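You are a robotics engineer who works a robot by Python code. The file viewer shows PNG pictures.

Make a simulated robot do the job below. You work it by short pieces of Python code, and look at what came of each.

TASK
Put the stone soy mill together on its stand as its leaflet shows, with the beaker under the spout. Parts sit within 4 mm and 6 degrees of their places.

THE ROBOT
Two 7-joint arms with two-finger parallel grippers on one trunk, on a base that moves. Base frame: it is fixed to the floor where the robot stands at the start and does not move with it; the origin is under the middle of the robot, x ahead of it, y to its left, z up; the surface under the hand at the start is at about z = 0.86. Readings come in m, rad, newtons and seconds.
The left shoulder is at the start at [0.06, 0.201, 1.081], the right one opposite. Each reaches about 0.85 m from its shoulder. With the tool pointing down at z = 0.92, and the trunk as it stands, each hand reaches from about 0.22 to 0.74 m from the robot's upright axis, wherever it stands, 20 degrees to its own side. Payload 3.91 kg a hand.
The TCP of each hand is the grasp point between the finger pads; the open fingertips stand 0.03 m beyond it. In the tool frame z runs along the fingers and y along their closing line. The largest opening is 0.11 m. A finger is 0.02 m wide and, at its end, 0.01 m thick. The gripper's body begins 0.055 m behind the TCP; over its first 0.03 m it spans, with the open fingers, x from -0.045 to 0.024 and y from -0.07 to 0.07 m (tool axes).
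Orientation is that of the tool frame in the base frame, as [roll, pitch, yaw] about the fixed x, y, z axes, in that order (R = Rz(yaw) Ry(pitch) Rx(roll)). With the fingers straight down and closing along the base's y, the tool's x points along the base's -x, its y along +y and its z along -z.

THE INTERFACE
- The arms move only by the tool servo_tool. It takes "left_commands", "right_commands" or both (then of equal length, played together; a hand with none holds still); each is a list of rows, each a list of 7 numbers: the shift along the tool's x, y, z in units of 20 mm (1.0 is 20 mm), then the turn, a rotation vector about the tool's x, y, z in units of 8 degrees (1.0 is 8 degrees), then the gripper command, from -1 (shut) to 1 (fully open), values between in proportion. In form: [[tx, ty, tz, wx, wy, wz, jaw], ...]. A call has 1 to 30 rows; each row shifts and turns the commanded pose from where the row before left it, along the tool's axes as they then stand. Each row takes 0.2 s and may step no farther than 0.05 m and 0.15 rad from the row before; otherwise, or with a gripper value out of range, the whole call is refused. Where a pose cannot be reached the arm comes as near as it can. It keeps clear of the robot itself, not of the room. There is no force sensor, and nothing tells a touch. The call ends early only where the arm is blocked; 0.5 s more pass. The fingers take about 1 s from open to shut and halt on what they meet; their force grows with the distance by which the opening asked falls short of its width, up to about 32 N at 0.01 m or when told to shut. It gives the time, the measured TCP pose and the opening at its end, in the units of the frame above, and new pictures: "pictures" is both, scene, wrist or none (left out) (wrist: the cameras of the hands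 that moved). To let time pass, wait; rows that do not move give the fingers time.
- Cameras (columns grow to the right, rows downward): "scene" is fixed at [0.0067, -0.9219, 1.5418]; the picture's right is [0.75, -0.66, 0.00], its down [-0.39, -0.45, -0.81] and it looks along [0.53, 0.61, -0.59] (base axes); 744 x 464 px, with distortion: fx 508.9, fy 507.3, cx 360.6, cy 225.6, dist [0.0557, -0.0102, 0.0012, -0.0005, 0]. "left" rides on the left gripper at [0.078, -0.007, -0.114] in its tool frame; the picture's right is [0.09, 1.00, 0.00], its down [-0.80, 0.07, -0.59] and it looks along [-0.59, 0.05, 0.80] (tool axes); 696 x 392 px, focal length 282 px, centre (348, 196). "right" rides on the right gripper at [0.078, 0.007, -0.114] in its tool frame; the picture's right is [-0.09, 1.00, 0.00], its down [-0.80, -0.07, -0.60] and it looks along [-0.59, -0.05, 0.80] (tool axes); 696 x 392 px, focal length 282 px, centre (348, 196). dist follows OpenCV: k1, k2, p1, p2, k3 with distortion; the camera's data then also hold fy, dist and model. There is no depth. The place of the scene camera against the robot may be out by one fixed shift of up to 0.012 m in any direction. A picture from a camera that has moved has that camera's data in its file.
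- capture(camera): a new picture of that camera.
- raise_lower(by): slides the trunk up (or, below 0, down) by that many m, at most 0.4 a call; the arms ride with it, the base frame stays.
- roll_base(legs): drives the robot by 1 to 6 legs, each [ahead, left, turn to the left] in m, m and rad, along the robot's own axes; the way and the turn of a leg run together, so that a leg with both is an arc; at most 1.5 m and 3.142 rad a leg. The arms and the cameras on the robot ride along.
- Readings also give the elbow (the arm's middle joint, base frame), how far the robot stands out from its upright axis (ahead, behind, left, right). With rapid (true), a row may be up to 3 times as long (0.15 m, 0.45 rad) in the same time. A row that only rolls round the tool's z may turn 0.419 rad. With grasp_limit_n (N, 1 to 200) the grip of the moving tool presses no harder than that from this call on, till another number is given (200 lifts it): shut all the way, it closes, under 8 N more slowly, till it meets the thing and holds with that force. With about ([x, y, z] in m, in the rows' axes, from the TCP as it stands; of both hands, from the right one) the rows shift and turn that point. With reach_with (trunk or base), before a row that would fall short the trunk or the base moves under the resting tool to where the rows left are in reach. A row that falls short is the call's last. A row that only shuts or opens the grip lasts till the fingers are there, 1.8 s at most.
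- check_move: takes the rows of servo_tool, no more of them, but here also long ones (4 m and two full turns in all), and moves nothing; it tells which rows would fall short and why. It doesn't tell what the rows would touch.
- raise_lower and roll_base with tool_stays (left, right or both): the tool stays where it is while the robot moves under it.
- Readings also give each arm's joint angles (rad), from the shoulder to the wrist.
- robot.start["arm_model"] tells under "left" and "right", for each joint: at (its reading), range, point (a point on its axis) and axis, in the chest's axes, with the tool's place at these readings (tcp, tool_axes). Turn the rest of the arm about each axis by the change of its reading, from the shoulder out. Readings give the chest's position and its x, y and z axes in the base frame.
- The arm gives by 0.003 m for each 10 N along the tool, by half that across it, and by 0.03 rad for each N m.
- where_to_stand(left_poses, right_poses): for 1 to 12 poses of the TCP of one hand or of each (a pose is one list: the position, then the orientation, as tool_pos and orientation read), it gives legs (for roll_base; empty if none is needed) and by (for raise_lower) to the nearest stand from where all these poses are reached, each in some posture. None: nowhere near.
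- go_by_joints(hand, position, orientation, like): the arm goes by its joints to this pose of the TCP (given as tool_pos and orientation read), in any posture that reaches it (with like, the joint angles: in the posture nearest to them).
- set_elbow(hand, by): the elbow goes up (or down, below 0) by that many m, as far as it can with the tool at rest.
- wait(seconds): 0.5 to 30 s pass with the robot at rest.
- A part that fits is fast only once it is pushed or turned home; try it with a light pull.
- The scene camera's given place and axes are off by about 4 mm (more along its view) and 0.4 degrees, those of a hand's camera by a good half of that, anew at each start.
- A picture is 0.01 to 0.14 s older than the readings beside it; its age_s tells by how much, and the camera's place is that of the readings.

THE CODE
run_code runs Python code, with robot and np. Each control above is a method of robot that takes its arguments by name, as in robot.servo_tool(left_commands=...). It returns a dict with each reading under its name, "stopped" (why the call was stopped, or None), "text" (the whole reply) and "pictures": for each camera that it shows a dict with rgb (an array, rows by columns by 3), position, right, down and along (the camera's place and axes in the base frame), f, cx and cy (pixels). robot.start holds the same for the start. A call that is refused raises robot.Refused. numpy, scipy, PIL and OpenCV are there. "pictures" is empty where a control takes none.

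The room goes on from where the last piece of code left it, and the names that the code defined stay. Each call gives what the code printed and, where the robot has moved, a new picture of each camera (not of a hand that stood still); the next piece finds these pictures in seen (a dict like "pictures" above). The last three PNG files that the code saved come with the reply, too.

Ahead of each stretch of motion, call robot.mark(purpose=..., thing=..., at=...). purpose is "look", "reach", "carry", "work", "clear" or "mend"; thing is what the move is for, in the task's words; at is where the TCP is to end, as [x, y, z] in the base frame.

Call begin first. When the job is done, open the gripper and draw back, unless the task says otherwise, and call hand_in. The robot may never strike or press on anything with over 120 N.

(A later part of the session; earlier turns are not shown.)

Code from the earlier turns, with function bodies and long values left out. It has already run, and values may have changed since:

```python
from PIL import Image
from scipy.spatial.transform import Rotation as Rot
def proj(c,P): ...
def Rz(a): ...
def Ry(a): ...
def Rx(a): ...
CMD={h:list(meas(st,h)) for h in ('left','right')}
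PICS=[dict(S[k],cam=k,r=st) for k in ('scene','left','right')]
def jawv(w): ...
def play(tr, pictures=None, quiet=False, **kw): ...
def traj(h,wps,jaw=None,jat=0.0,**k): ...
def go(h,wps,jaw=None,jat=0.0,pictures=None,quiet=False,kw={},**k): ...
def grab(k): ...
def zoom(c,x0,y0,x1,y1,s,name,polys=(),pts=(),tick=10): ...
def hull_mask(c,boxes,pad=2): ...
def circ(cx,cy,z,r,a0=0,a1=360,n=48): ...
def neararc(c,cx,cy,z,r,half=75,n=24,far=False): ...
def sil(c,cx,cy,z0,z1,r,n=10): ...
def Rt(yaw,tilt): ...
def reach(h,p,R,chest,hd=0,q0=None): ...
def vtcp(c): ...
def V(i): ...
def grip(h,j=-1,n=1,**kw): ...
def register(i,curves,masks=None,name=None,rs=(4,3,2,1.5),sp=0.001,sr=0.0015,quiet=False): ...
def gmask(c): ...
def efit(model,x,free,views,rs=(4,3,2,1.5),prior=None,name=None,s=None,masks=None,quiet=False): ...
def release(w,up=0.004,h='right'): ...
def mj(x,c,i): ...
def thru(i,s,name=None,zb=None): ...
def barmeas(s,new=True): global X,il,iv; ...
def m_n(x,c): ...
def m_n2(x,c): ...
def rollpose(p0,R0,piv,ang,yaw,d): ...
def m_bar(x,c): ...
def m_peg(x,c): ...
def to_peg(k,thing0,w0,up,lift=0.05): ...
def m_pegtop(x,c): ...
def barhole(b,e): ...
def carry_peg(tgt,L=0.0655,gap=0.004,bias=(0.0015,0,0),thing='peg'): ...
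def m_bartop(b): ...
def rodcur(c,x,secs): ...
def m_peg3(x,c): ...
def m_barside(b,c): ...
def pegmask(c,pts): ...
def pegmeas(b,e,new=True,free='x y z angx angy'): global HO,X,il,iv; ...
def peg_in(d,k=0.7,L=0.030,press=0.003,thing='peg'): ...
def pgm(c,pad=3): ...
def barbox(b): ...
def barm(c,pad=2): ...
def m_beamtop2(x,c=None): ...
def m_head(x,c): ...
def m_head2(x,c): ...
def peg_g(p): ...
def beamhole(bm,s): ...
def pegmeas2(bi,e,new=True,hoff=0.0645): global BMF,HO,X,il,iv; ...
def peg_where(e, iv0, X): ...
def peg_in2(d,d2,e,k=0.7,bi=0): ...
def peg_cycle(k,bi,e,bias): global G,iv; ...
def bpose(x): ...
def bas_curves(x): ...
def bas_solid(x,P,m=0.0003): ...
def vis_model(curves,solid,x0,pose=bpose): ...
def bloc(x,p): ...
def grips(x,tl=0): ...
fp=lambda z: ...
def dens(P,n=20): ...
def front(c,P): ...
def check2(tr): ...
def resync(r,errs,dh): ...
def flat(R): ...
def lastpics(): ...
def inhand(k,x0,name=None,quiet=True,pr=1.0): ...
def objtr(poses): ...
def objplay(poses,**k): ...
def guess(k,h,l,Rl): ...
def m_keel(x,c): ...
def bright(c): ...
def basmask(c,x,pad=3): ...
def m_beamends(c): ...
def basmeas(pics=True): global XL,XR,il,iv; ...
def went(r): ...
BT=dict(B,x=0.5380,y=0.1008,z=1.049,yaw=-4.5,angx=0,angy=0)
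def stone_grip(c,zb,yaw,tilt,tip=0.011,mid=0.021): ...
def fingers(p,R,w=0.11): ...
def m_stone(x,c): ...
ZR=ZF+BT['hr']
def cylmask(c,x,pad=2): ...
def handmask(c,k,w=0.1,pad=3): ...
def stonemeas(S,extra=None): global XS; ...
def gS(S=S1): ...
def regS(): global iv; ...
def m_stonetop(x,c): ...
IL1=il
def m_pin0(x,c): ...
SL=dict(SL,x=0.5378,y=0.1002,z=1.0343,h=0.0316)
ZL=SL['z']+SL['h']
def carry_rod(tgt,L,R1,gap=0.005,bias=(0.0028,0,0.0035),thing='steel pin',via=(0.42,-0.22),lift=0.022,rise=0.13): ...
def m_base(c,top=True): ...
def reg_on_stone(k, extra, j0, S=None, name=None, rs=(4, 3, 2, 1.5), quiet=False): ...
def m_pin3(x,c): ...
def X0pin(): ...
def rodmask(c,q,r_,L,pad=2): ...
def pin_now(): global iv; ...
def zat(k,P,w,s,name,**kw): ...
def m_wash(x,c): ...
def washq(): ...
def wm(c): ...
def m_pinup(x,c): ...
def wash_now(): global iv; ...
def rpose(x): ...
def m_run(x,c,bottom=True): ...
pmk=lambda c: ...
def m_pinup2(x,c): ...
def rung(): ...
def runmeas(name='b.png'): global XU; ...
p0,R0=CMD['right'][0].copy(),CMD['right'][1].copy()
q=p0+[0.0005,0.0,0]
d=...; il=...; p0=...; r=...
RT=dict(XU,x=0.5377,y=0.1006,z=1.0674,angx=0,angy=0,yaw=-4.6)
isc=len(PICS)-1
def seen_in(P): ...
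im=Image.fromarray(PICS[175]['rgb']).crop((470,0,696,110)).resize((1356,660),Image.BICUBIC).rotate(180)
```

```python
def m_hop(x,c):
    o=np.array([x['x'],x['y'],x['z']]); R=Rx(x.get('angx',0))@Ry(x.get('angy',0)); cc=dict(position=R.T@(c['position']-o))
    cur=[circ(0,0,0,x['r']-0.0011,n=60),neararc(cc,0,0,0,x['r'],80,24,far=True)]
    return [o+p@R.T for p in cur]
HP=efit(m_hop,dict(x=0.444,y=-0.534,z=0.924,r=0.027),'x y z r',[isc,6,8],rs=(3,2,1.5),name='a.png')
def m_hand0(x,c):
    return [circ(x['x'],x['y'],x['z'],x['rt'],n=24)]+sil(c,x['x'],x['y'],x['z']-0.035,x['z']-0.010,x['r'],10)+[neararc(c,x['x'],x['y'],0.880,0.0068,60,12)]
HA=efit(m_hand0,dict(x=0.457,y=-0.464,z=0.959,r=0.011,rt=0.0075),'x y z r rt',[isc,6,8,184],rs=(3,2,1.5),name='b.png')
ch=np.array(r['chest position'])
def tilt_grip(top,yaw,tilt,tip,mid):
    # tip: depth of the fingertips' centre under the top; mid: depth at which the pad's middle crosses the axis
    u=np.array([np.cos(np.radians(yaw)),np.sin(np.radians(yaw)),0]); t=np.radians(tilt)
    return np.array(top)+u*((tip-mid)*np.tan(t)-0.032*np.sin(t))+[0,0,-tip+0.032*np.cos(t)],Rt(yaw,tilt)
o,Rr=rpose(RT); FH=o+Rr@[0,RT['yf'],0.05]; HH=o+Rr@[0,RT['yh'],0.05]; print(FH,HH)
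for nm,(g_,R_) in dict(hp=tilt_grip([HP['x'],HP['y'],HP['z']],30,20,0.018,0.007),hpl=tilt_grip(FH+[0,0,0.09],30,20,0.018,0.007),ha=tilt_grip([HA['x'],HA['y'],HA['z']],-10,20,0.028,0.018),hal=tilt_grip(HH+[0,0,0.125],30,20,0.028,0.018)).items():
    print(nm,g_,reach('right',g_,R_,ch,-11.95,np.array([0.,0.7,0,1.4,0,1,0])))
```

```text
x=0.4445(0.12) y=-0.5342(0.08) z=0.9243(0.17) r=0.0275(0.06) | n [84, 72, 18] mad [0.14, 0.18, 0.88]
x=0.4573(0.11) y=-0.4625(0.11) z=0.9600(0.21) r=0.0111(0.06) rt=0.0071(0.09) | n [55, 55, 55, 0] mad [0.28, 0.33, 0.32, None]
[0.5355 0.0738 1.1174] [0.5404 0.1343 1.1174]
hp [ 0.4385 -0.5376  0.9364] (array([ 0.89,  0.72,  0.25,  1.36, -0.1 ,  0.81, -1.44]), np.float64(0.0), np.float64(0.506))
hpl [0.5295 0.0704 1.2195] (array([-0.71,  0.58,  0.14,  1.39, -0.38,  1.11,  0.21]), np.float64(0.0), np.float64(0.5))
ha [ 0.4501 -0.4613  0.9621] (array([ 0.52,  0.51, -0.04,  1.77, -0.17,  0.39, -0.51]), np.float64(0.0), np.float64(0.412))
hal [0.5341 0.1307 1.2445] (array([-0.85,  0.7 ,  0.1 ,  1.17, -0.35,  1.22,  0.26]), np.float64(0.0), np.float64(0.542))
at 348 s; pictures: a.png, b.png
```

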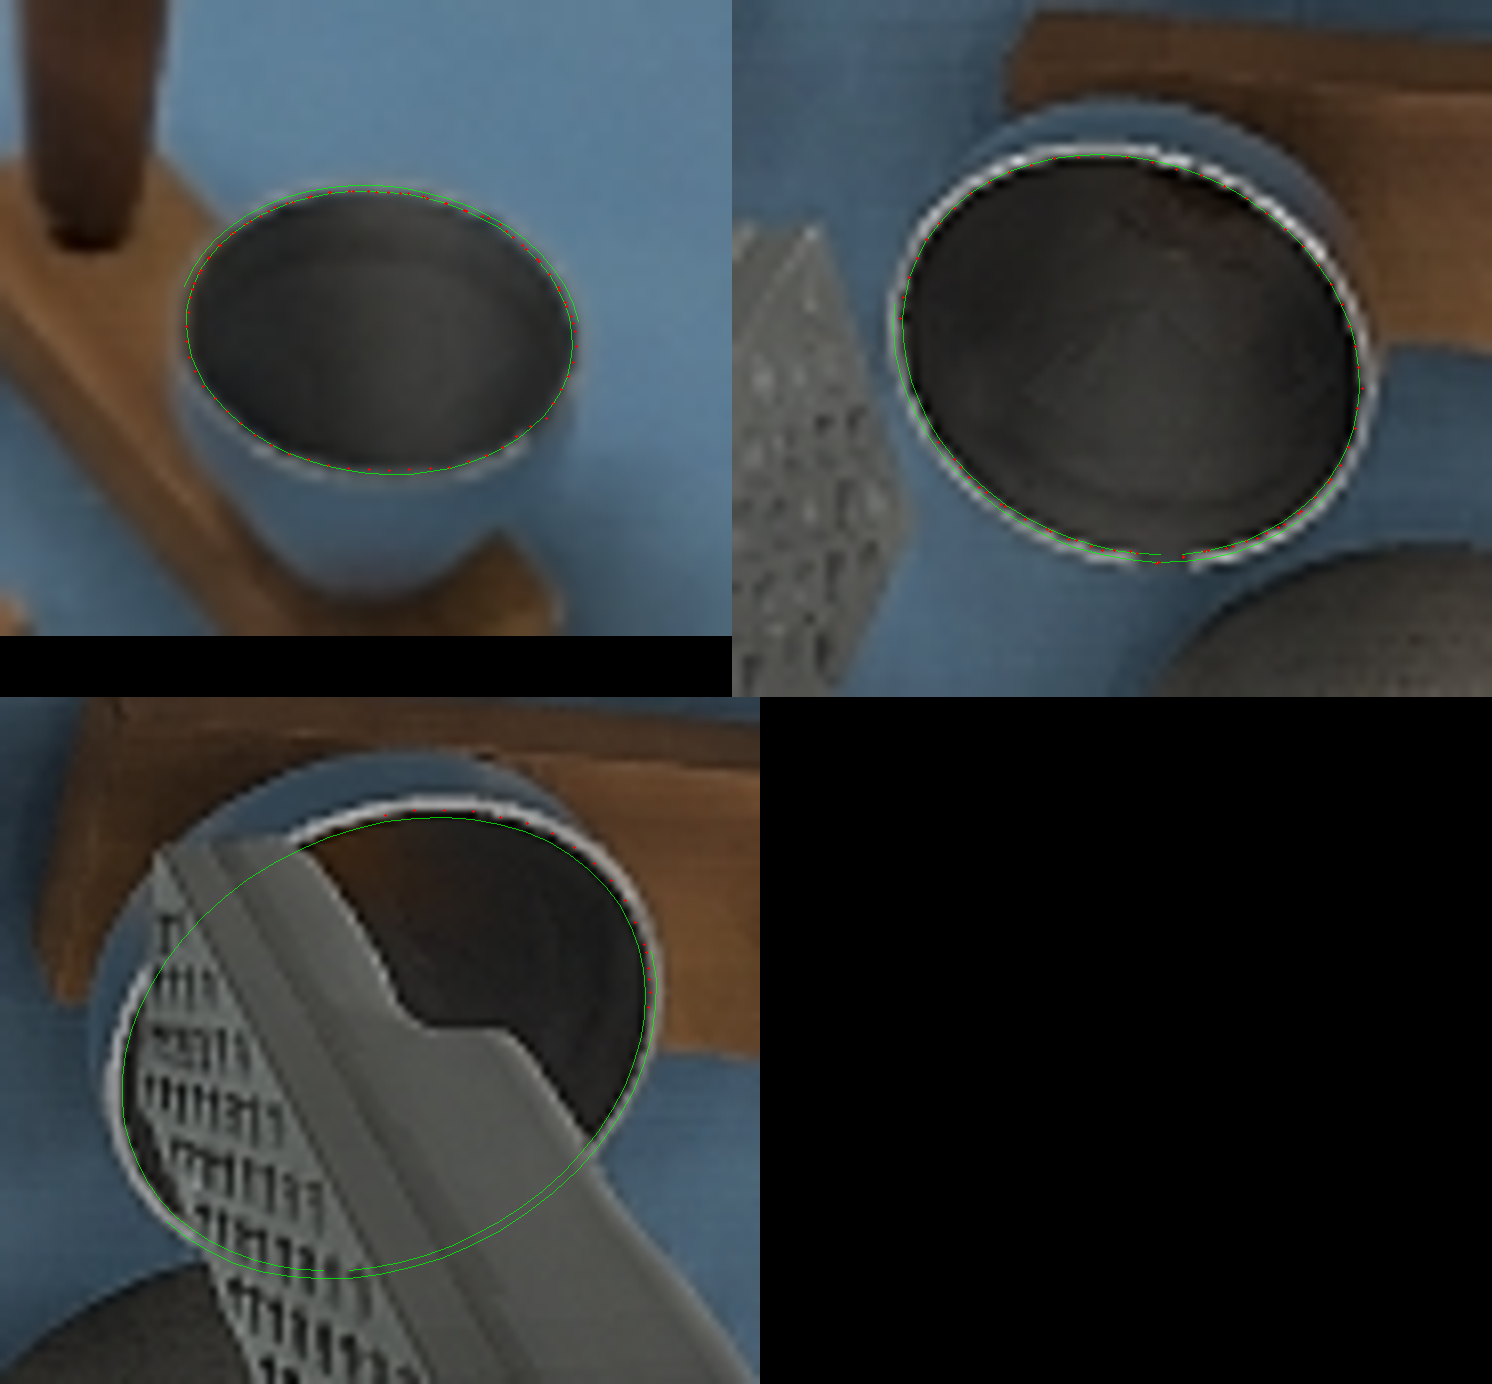

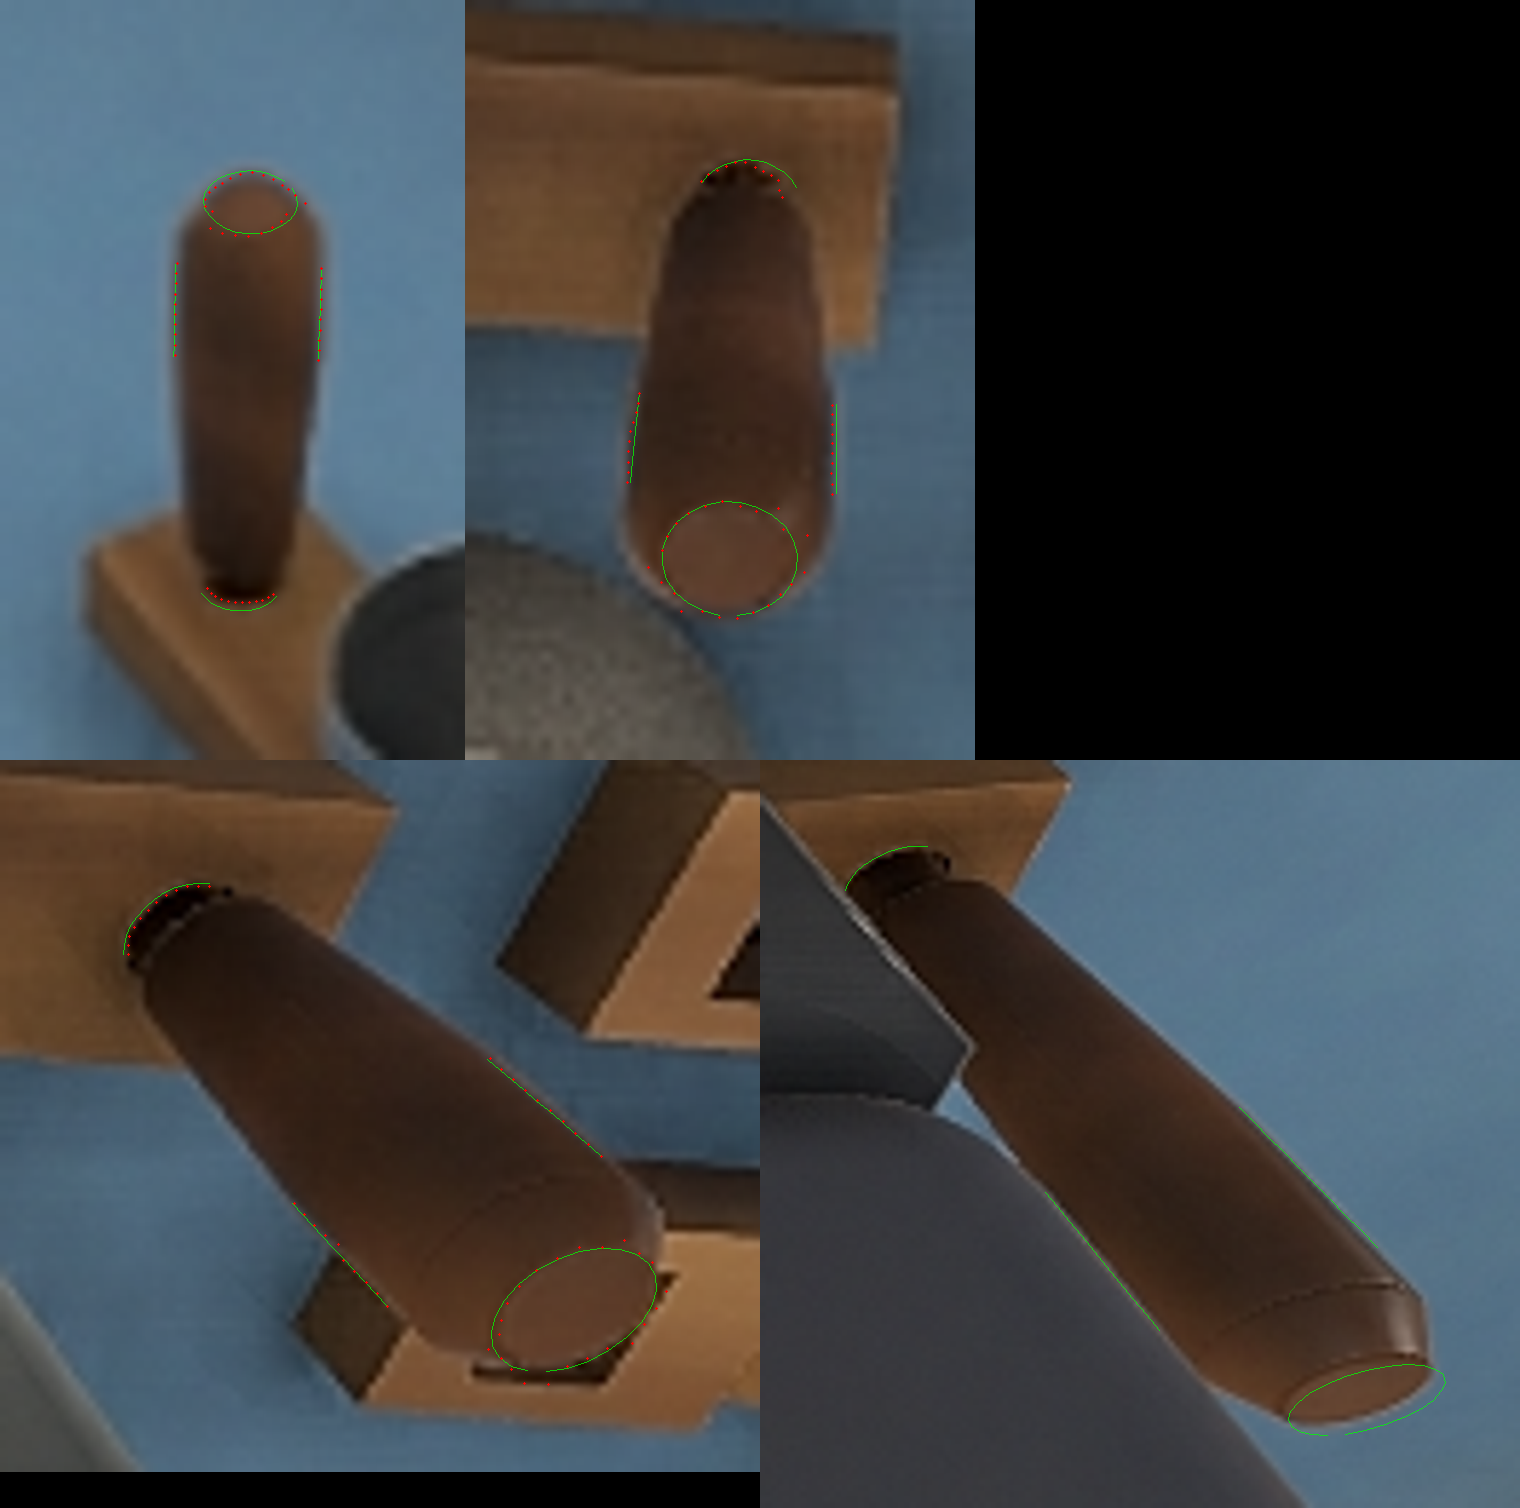

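```python
YH,TH=30,20
g,Rg=tilt_grip([HP['x'],HP['y'],HP['z']],YH,TH,0.018,0.007); hov=g+[0,0,0.038]+[0.0048,0.0008,0.002]
p0,R0=CMD['right'][0].copy(),CMD['right'][1].copy(); up=np.array([0,0,0.0028])
t=traj('right',[(p0+[0,0,0.055],R0),(np.array([0.47,-0.2,1.15]),Rt(12,8)),(hov+[-0.004,0.0,0.09],Rg),(hov,Rg)],start=(p0+up,R0),blend=[0.018,0.1,0.05])
t=(t[0],[1 if i<0.35*len(t[0]) else jawv(0.076) for i in range(len(t[0]))])
if check2({'right':t}):
    robot.mark(purpose='clear',thing='runner stone',at=(p0+[0,0,0.055]).tolist())
    r=release(0.11,0.0028); print(r['right_opening']); assert r['right_opening']>0.107
    robot.mark(purpose='reach',thing='hopper',at=hov.tolist())
    r=play({'right':t},pictures='wrist'); iv=len(PICS)-1; grab('left'); il=len(PICS)-1
    H2=efit(m_hop,HP,'x y z',[iv],rs=(5,3,2,1.5),name='a.png',prior={'z':0.001}); zoom(PICS[il],260,20,420,160,7,'c.png'); zoom(PICS[iv],270,30,430,170,7,'b.png')
```

```text
22 every row is in reach
0.11
right t=354.7 pos [ 0.4386 -0.5361  0.9751] err mm [-4.7  0.7 -1.3] rot err deg [-0.06  0.04 -0.3 ] open 0.0759 stop None
x=0.4443(0.11) y=-0.5336(0.07) z=0.9259(0.15) | n [84] mad [0.11]
at 355 s; pictures: scene, right, a.png, c.png, b.png
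```

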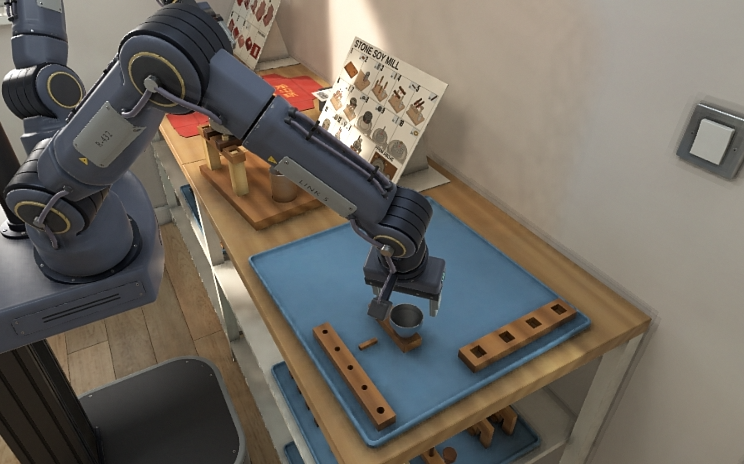

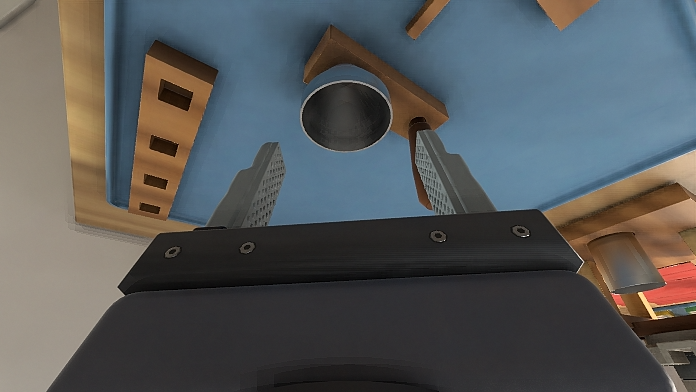

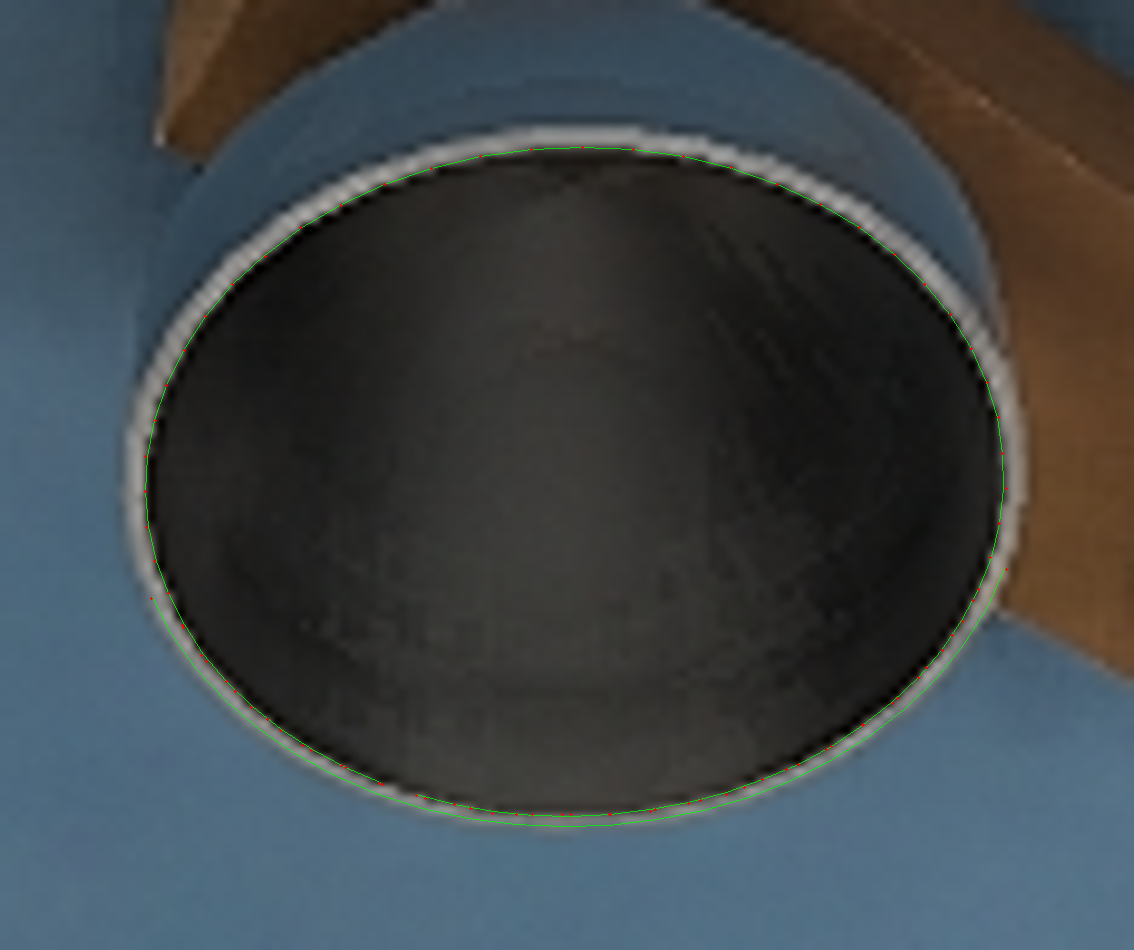

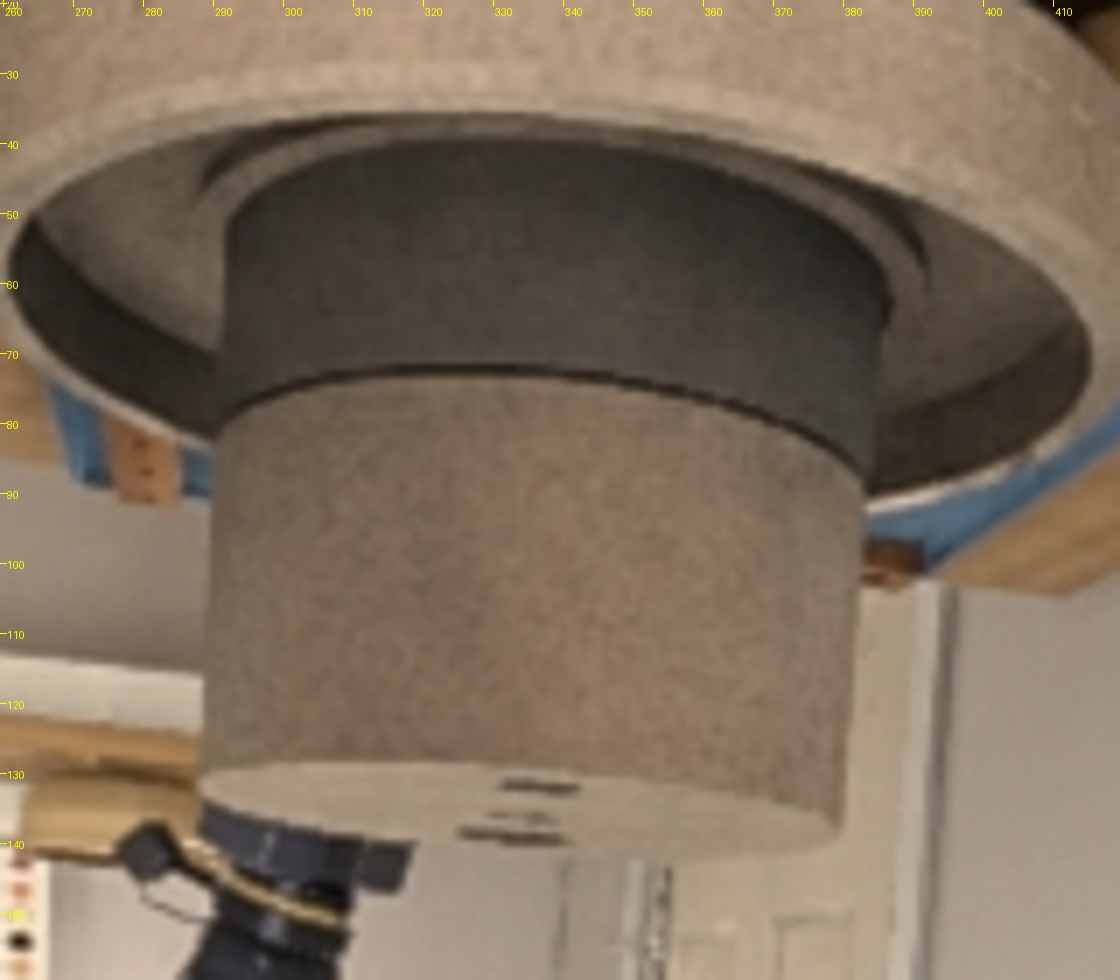

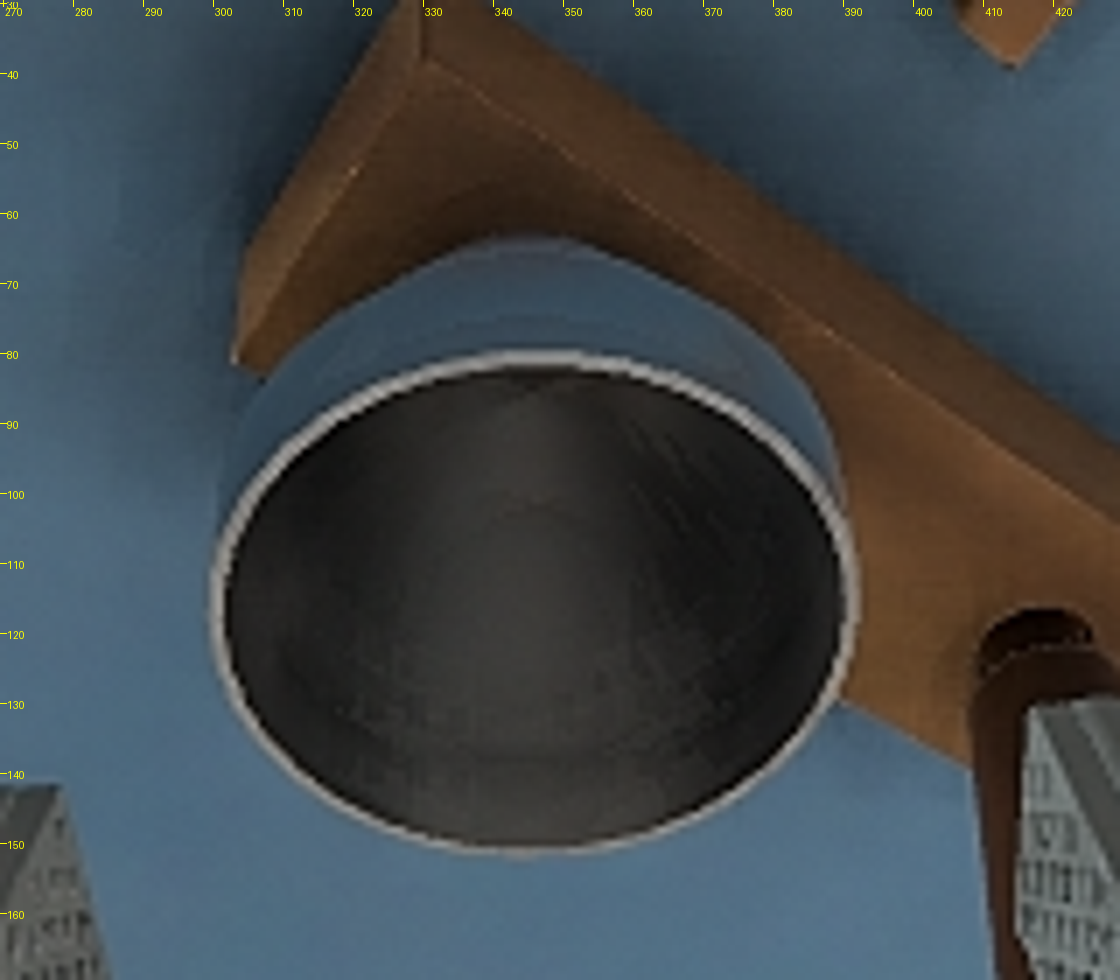

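```python
ILR=il
g,_=tilt_grip([H2['x'],H2['y'],H2['z']-0.0005],YH,TH,0.018,0.007); q,Rq=vtcp(V(iv)); p0,R0=CMD['right'][0].copy(),CMD['right'][1].copy(); dv=g-q; print(dv*1e3)
robot.mark(purpose='reach',thing='hopper',at=g.tolist())
r=go('right',[(p0+[dv[0],dv[1],-0.012],R0),(p0+dv+[0,0,0.0007],R0)],v=0.014,blend=0.006,pictures='wrist'); iv=len(PICS)-1
H3=efit(m_hop,H2,'x y z',[iv],rs=(4,3,2,1.5)); g,_=tilt_grip([H3['x'],H3['y'],H3['z']],YH,TH,0.018,0.007); e=Rz(YH).T@(g-vtcp(V(iv))[0]); print(e*1e3)
if np.abs(e).max()<0.003:
    r=grip('right',pictures='wrist'); iv=len(PICS)-1
    H4=efit(m_hop,dict(H3,angx=0,angy=0),'x y z angx angy',[iv],rs=(4,3,2,1.5),name='a.png')
```

```text
[ -0.5467  -0.583  -37.337 ]
right t=356.1 pos [ 0.4392 -0.5379  0.9372] err mm [-3.5 -0.5 -2.5] rot err deg [-0.06  0.04 -0.3 ] open 0.0759 stop None
x=0.4444(0.12) y=-0.5335(0.07) z=0.9254(0.11) | n [84] mad [0.14]
[-0.0463  1.0351  0.4634]
right t=357.4 pos [ 0.4389 -0.5378  0.9373] err mm [-3.8 -0.4 -2.4] rot err deg [ 0.13  0.28 -0.25] open 0.0547 stop None
x=0.4439(0.35) y=-0.5343(0.19) z=0.9258(0.33) angx=0.1268(0.19) angy=0.4855(0.24) | n [62] mad [0.13]
at 357 s; pictures: scene, right, a.png
```

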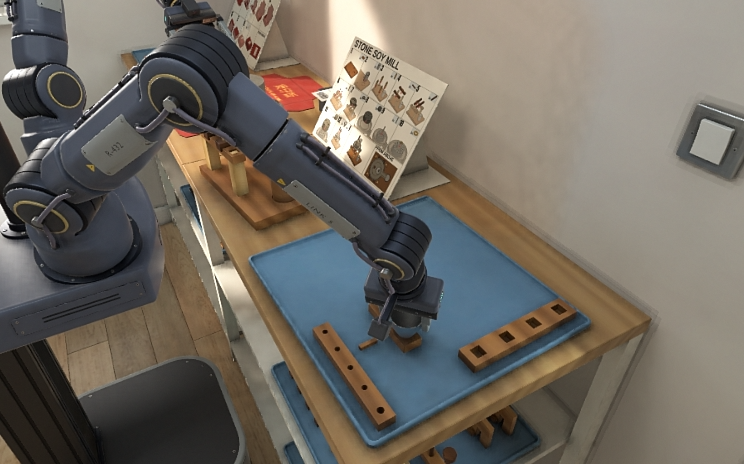

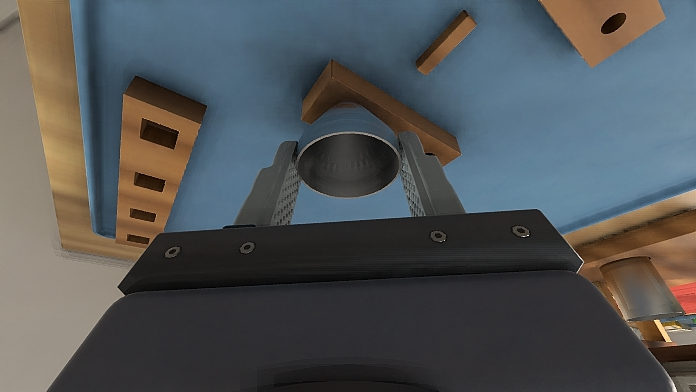

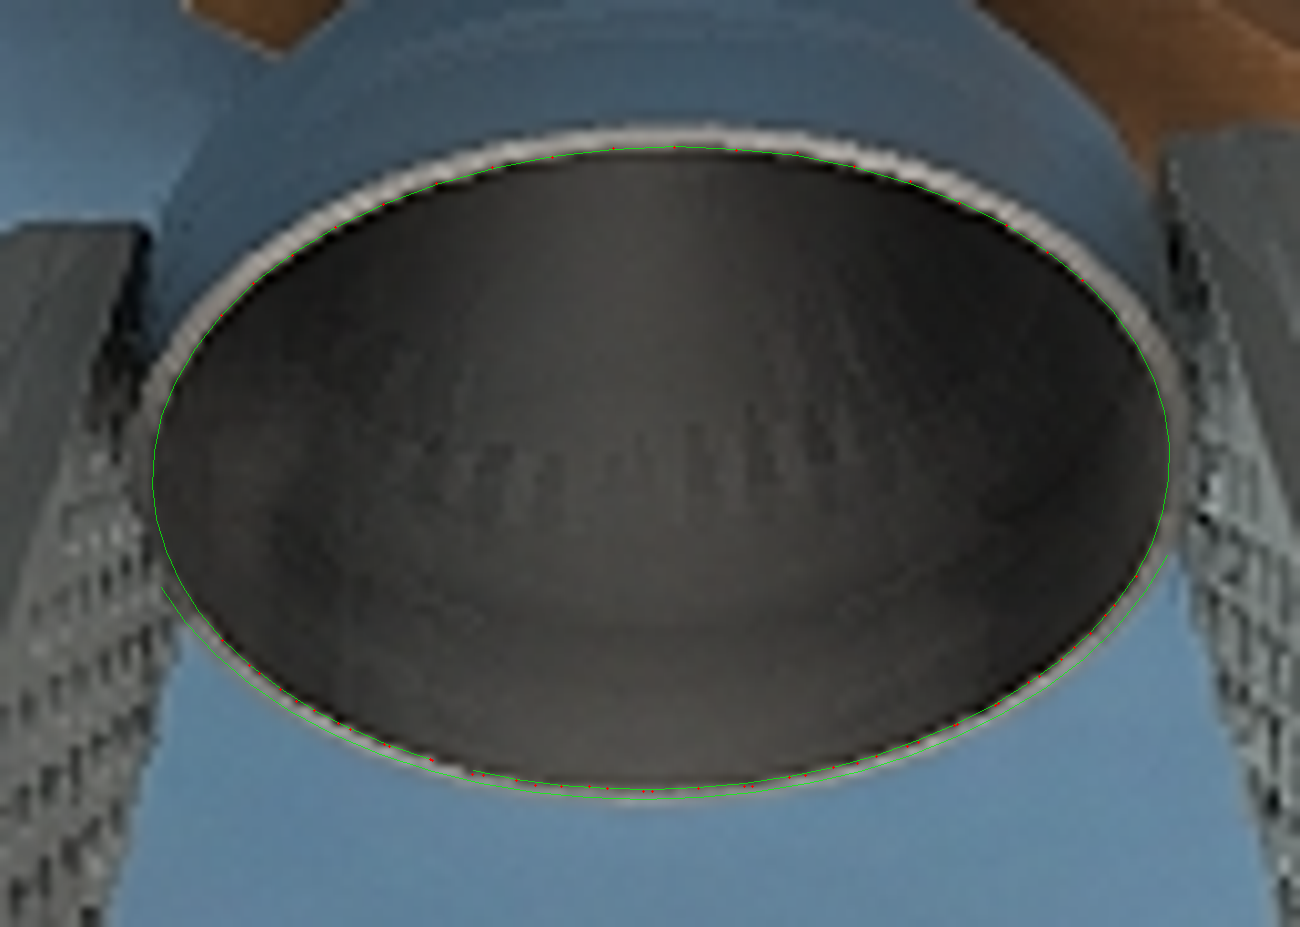

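```python
p,R=vtcp(V(iv)); oh=np.array([H4['x'],H4['y'],H4['z']]); LH=R.T@(oh-p); RH=R.T@Rx(H4['angx'])@Ry(H4['angy'])
r=carry_rod(FH-np.r_[(oh-p)[:2],0],0.061+p[2]-oh[2],CMD['right'][1].copy(),gap=0.004,bias=(0.0012,0.0008,0.0045),thing='hopper',via=(0.47,-0.25),lift=0.022,rise=0.17)
iv=len(PICS)-1; grab('left'); il=len(PICS)-1
zoom(PICS[iv],270,40,430,210,6,'a.png'); zoom(PICS[il],280,115,390,215,9,'b.png')
```

```text
27 every row is in reach
right t=363.7 pos [0.5318 0.0723 1.1931] err mm [ 0.4  0.9 -5.2] rot err deg [ 0.03  0.22 -0.18] open 0.0547 stop None
at 364 s; pictures: scene, right, a.png, b.png
```

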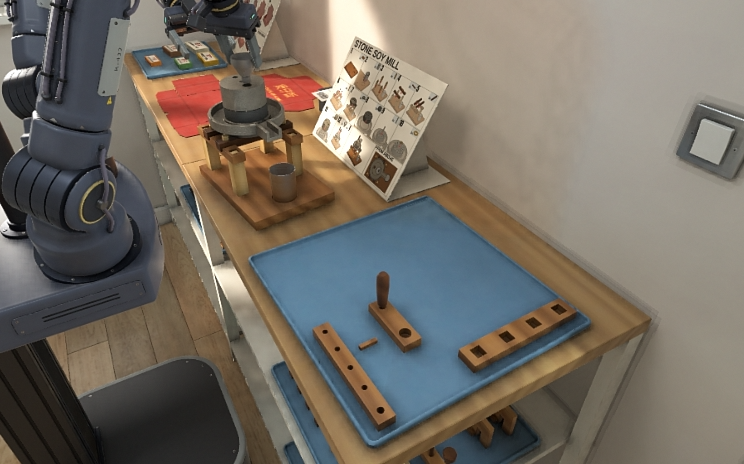

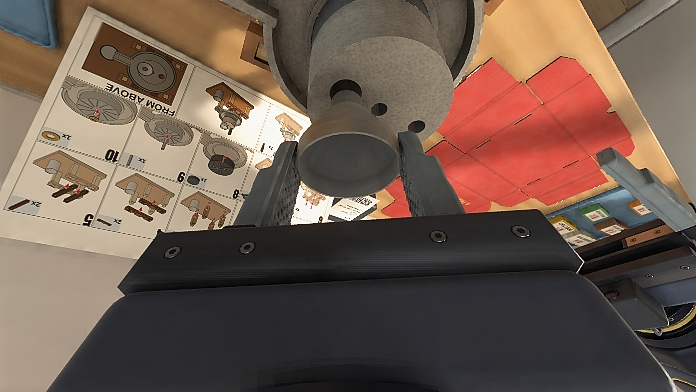

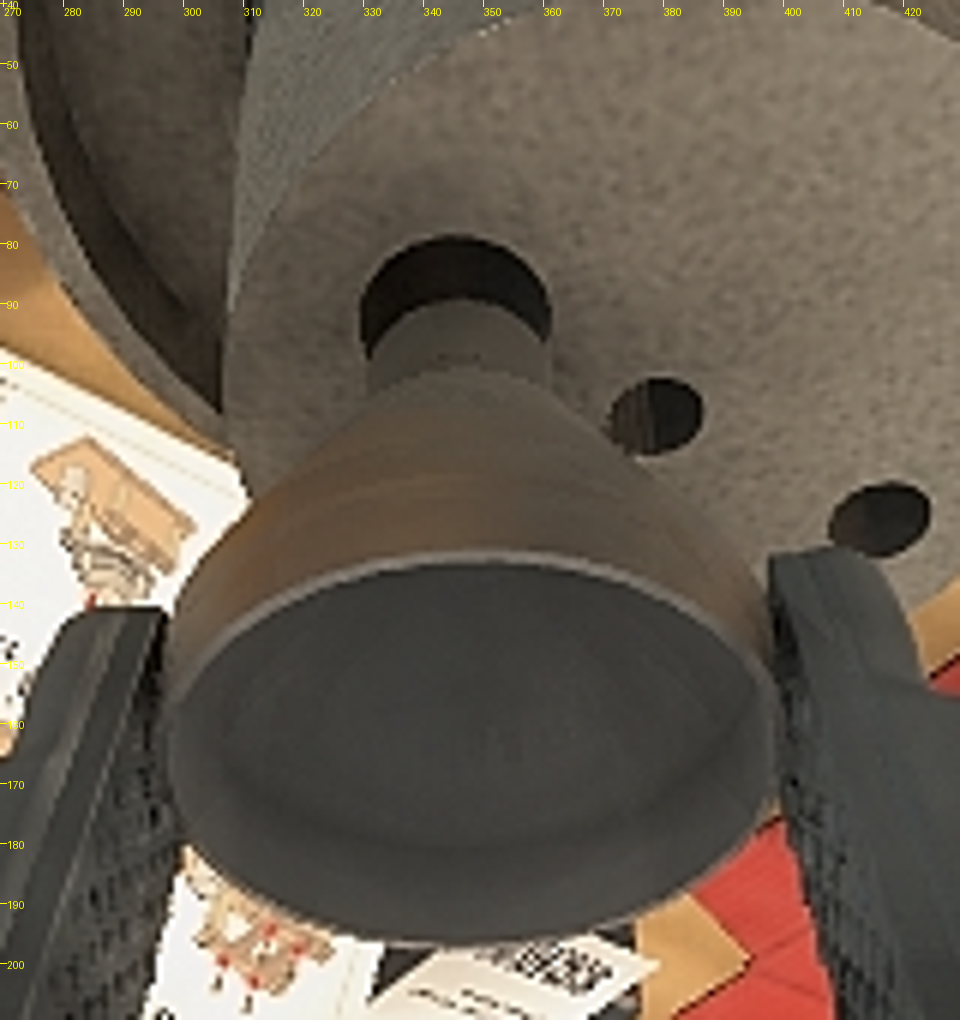

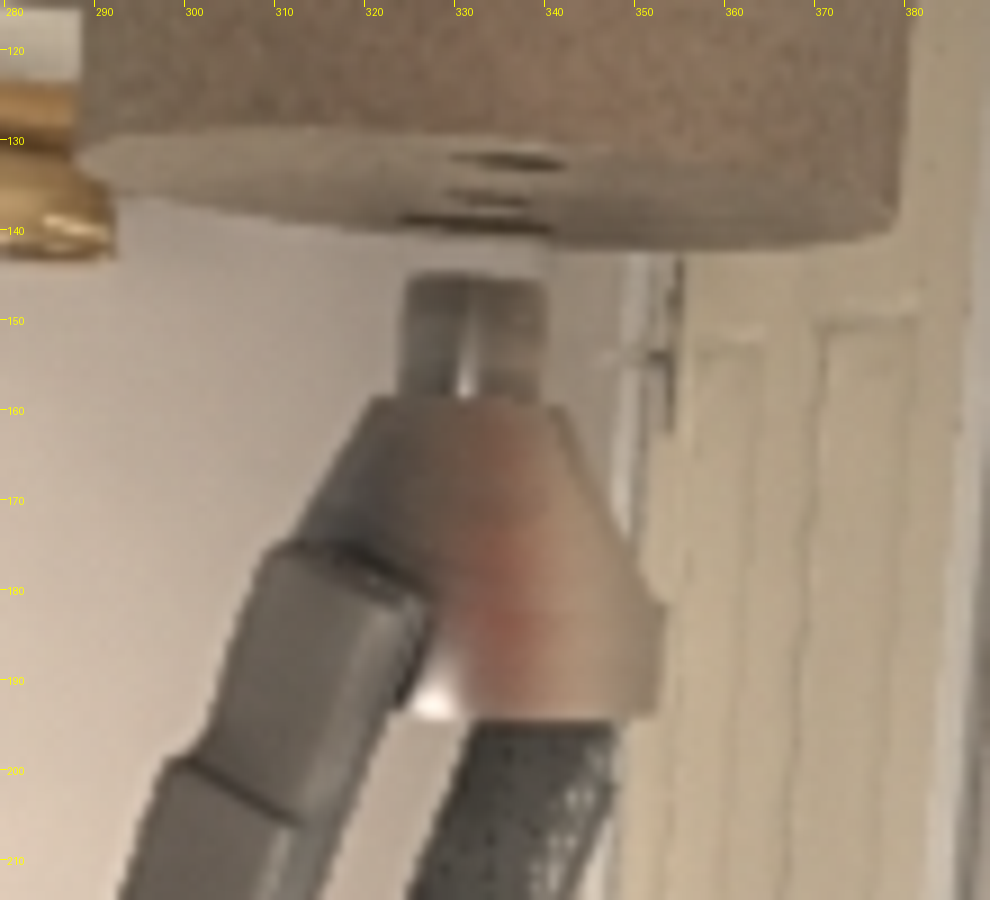

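```python
def hopg():
    p,R=vtcp(V(iv)); Rh=R@RH; o=p+R@LH+Rh@[0,0,-HL]; e=Rot.from_matrix(Rh).as_euler('XYZ',degrees=True); return dict(x=o[0],y=o[1],z=o[2],angx=e[0],angy=e[1],L=HL,rs=HS)
HL,HS=0.057,0.0097
def hopmask(c,x,pad=2): return hull_mask(c,[np.r_[circ(x['x'],x['y'],x['z'],0.01,n=16),circ(x['x'],x['y'],x['z']+0.016,0.01,n=16)],np.r_[circ(x['x'],x['y'],x['z']+0.016,0.0125,n=16),circ(x['x'],x['y'],x['z']+0.043,0.028,n=24),circ(x['x'],x['y'],x['z']+x['L'],0.028,n=24)]],pad)
def reg_on_run(k,masks,j0,name=None,rs=(4,3,2,1.5),quiet=False):
    PICS[k]['jit']=np.array(j0,float).copy()
    def cur(c):
        o=m_run(RT,c)
        if c['cam']=='left': o+=[neararc(c,BT['x'],BT['y'],BT['z']-BT['hb'],BT['Ro'],70,40),neararc(c,BT['x'],BT['y'],BT['z'],BT['Ri'],50,30)]+sil(c,SL['x'],SL['y'],ZR+0.004,ZL-0.002,0.05,10)
        return o
    return register(k,cur,masks,sp=0.002,sr=0.003,rs=rs,name=name,quiet=quiet)
def m_hop3(x,c):
    if c['cam']=='right': return rodcur(c,x,dict(sil=[(0.001,0.008,x['rs'],8)],near=[(0.0002,x['rs']-0.0001,75),(x['L'],0.0264,60)],far=[(x['L'],0.0278,50)]))
    return rodcur(c,x,dict(sil=[(0.002,0.014,x['rs'],10)],near=[(0.0002,x['rs'],45),(x['L'],0.0278,50)]))
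reg_on_run(iv,lambda c:hopmask(c,hopg()),[-0.001,0,0,0,0,0],name='a.png')
reg_on_run(il,lambda c:hopmask(c,hopg())|handmask(c,iv,0.055),PICS[IL1]['jit'],rs=(2,1.5),name='c.png')
print({k:round(float(v),4) for k,v in hopg().items()})
XH=efit(m_hop3,hopg(),'x y z angx angy L rs',[iv,il],rs=(4,3,2,1.5),name='b.png',masks=lambda c:handmask(c,iv,0.055,1),prior={'angx':1,'angy':1})
d=FH-[XH['x'],XH['y'],XH['z']]; print(d*1e3)
```

```text
reg 227 right [-1.9 -1.  -0.7] [0.19 0.   0.16] sd [0.16 0.14 0.15] n 137 mad 0.15
reg 228 left [-0.8 -0.5 -0.5] [ 0.05 -0.22  0.03] sd [0.5  0.18 0.22] n 294 mad 0.21
{'x': 0.5348, 'y': 0.0738, 'z': 1.1244, 'angx': 0.2423, 'angy': 0.4537, 'L': 0.057, 'rs': 0.0097}
x=0.5356(0.11) y=0.0744(0.13) z=1.1246(0.12) angx=0.4364(0.12) angy=0.4056(0.11) L=0.0559(0.18) rs=0.0096(0.08) | n [54, 35] mad [0.35, 0.12]
[-0.0782 -0.5802 -7.2219]
at 364 s; pictures: a.png, c.png, b.png
```

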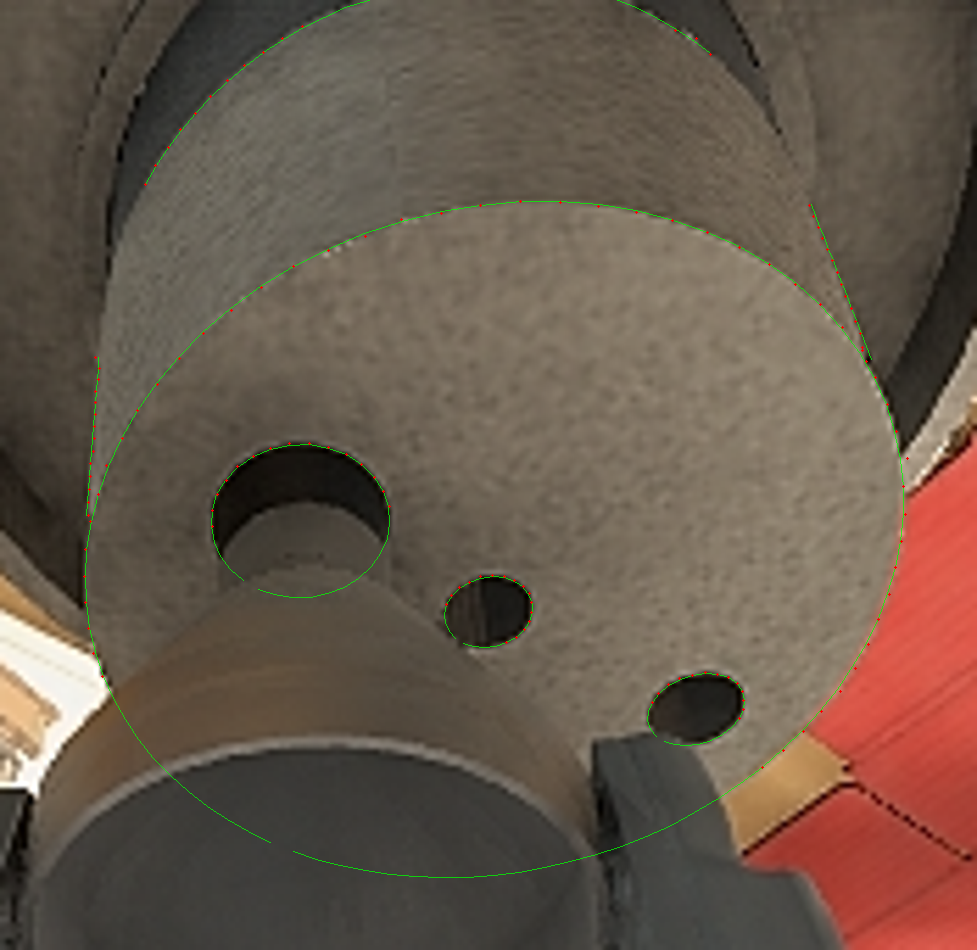

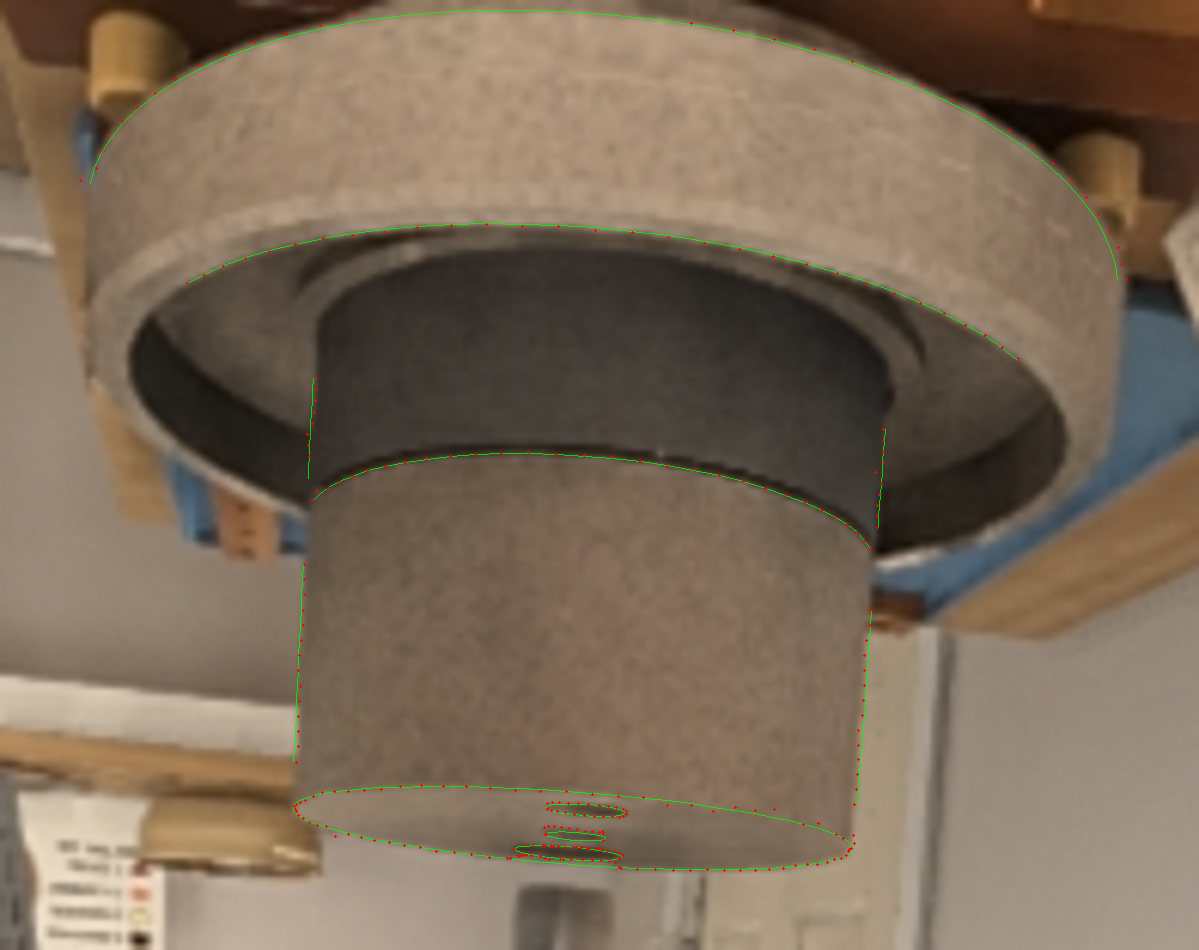

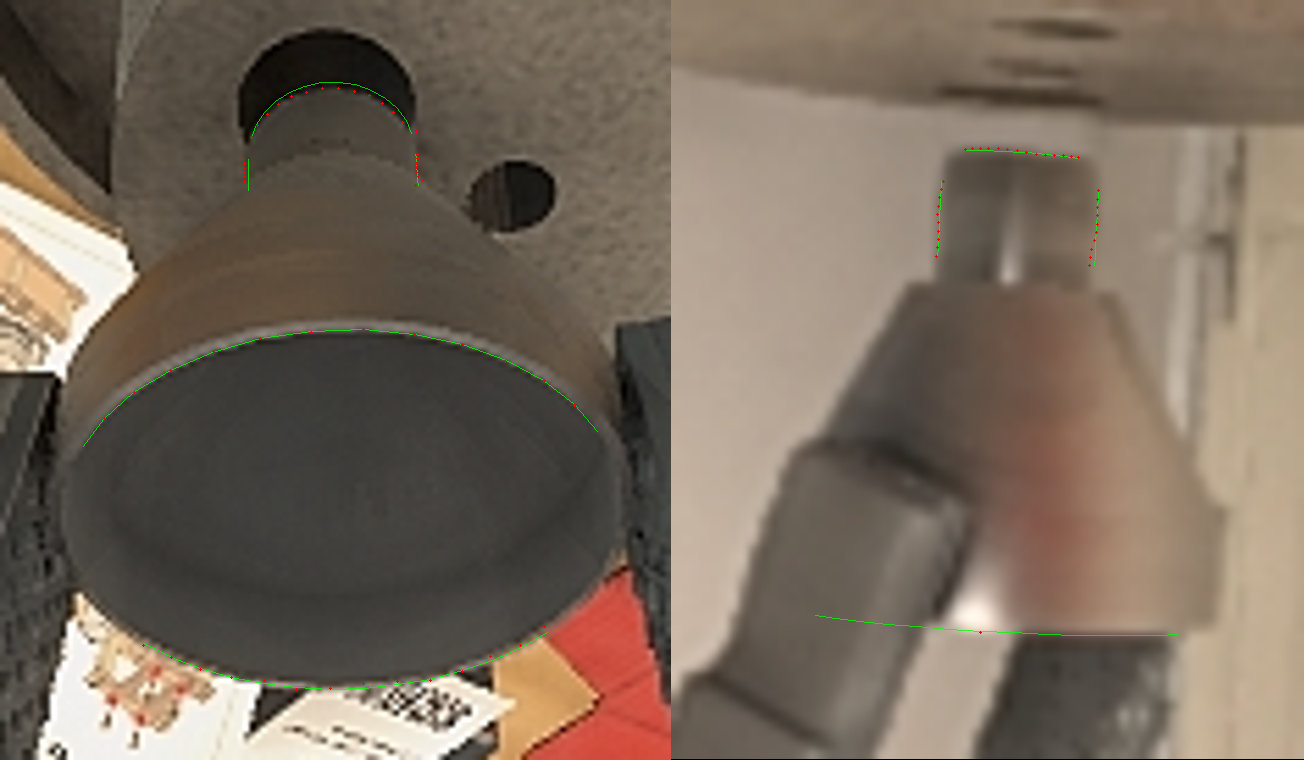

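```python
p,R=vtcp(V(iv)); LT=R.T@(np.array([XH['x'],XH['y'],XH['z']])-p); JR2=PICS[iv]['jit'].copy(); HL=0.056
def tip_now(tgt,mask):
    global iv
    iv=max(k for k in range(len(PICS)) if PICS[k]['cam']=='right')
    reg_on_run(iv,mask,JR2,rs=(3,2,1.5),quiet=True); p,R=vtcp(V(iv)); d=tgt-(p+R@LT); print('tip to mouth',(d*1e3).round(2)); return d
hm=lambda c:hopmask(c,hopg())
p0,R0=CMD['right'][0].copy(),CMD['right'][1].copy(); q=p0+[0,-0.0004,0]; gap=-d[2]
r=play({'right':([(q-[0,0,z],R0) for z in (0.001,0.004,0.0065,0.0085,0.011)],[-1]*5)},pictures='wrist'); d=tip_now(FH,hm)
if d[2]>0.0025:
    robot.mark(purpose='work',thing='hopper',at=(q-[0,0,gap+0.016]).tolist())
    p1=CMD['right'][0].copy()
    r=go('right',[(p1+[d[0]*0.5,d[1]*0.5,-(0.016-d[2]+0.003)],R0)],v=0.005,pictures='wrist'); d=tip_now(FH,hm)
grab('left'); il=len(PICS)-1
zoom(PICS[iv],270,40,430,210,6,'a.png'); zoom(PICS[il],280,105,390,205,9,'b.png')
```

```text
right t=365.0 pos [0.5302 0.0706 1.1826] err mm [-1.2 -0.4 -4.7] rot err deg [ 0.03  0.22 -0.18] open 0.0547 stop None
tip to mouth [1.05 0.44 3.29]
right t=366.3 pos [0.5304 0.0712 1.1702] err mm [-1.5  0.  -1.4] rot err deg [ 0.16 -0.1  -0.31] open 0.0547 stop None
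tip to mouth [ 0.52 -0.03 15.69]
at 366 s; pictures: scene, right, a.png, b.png
```

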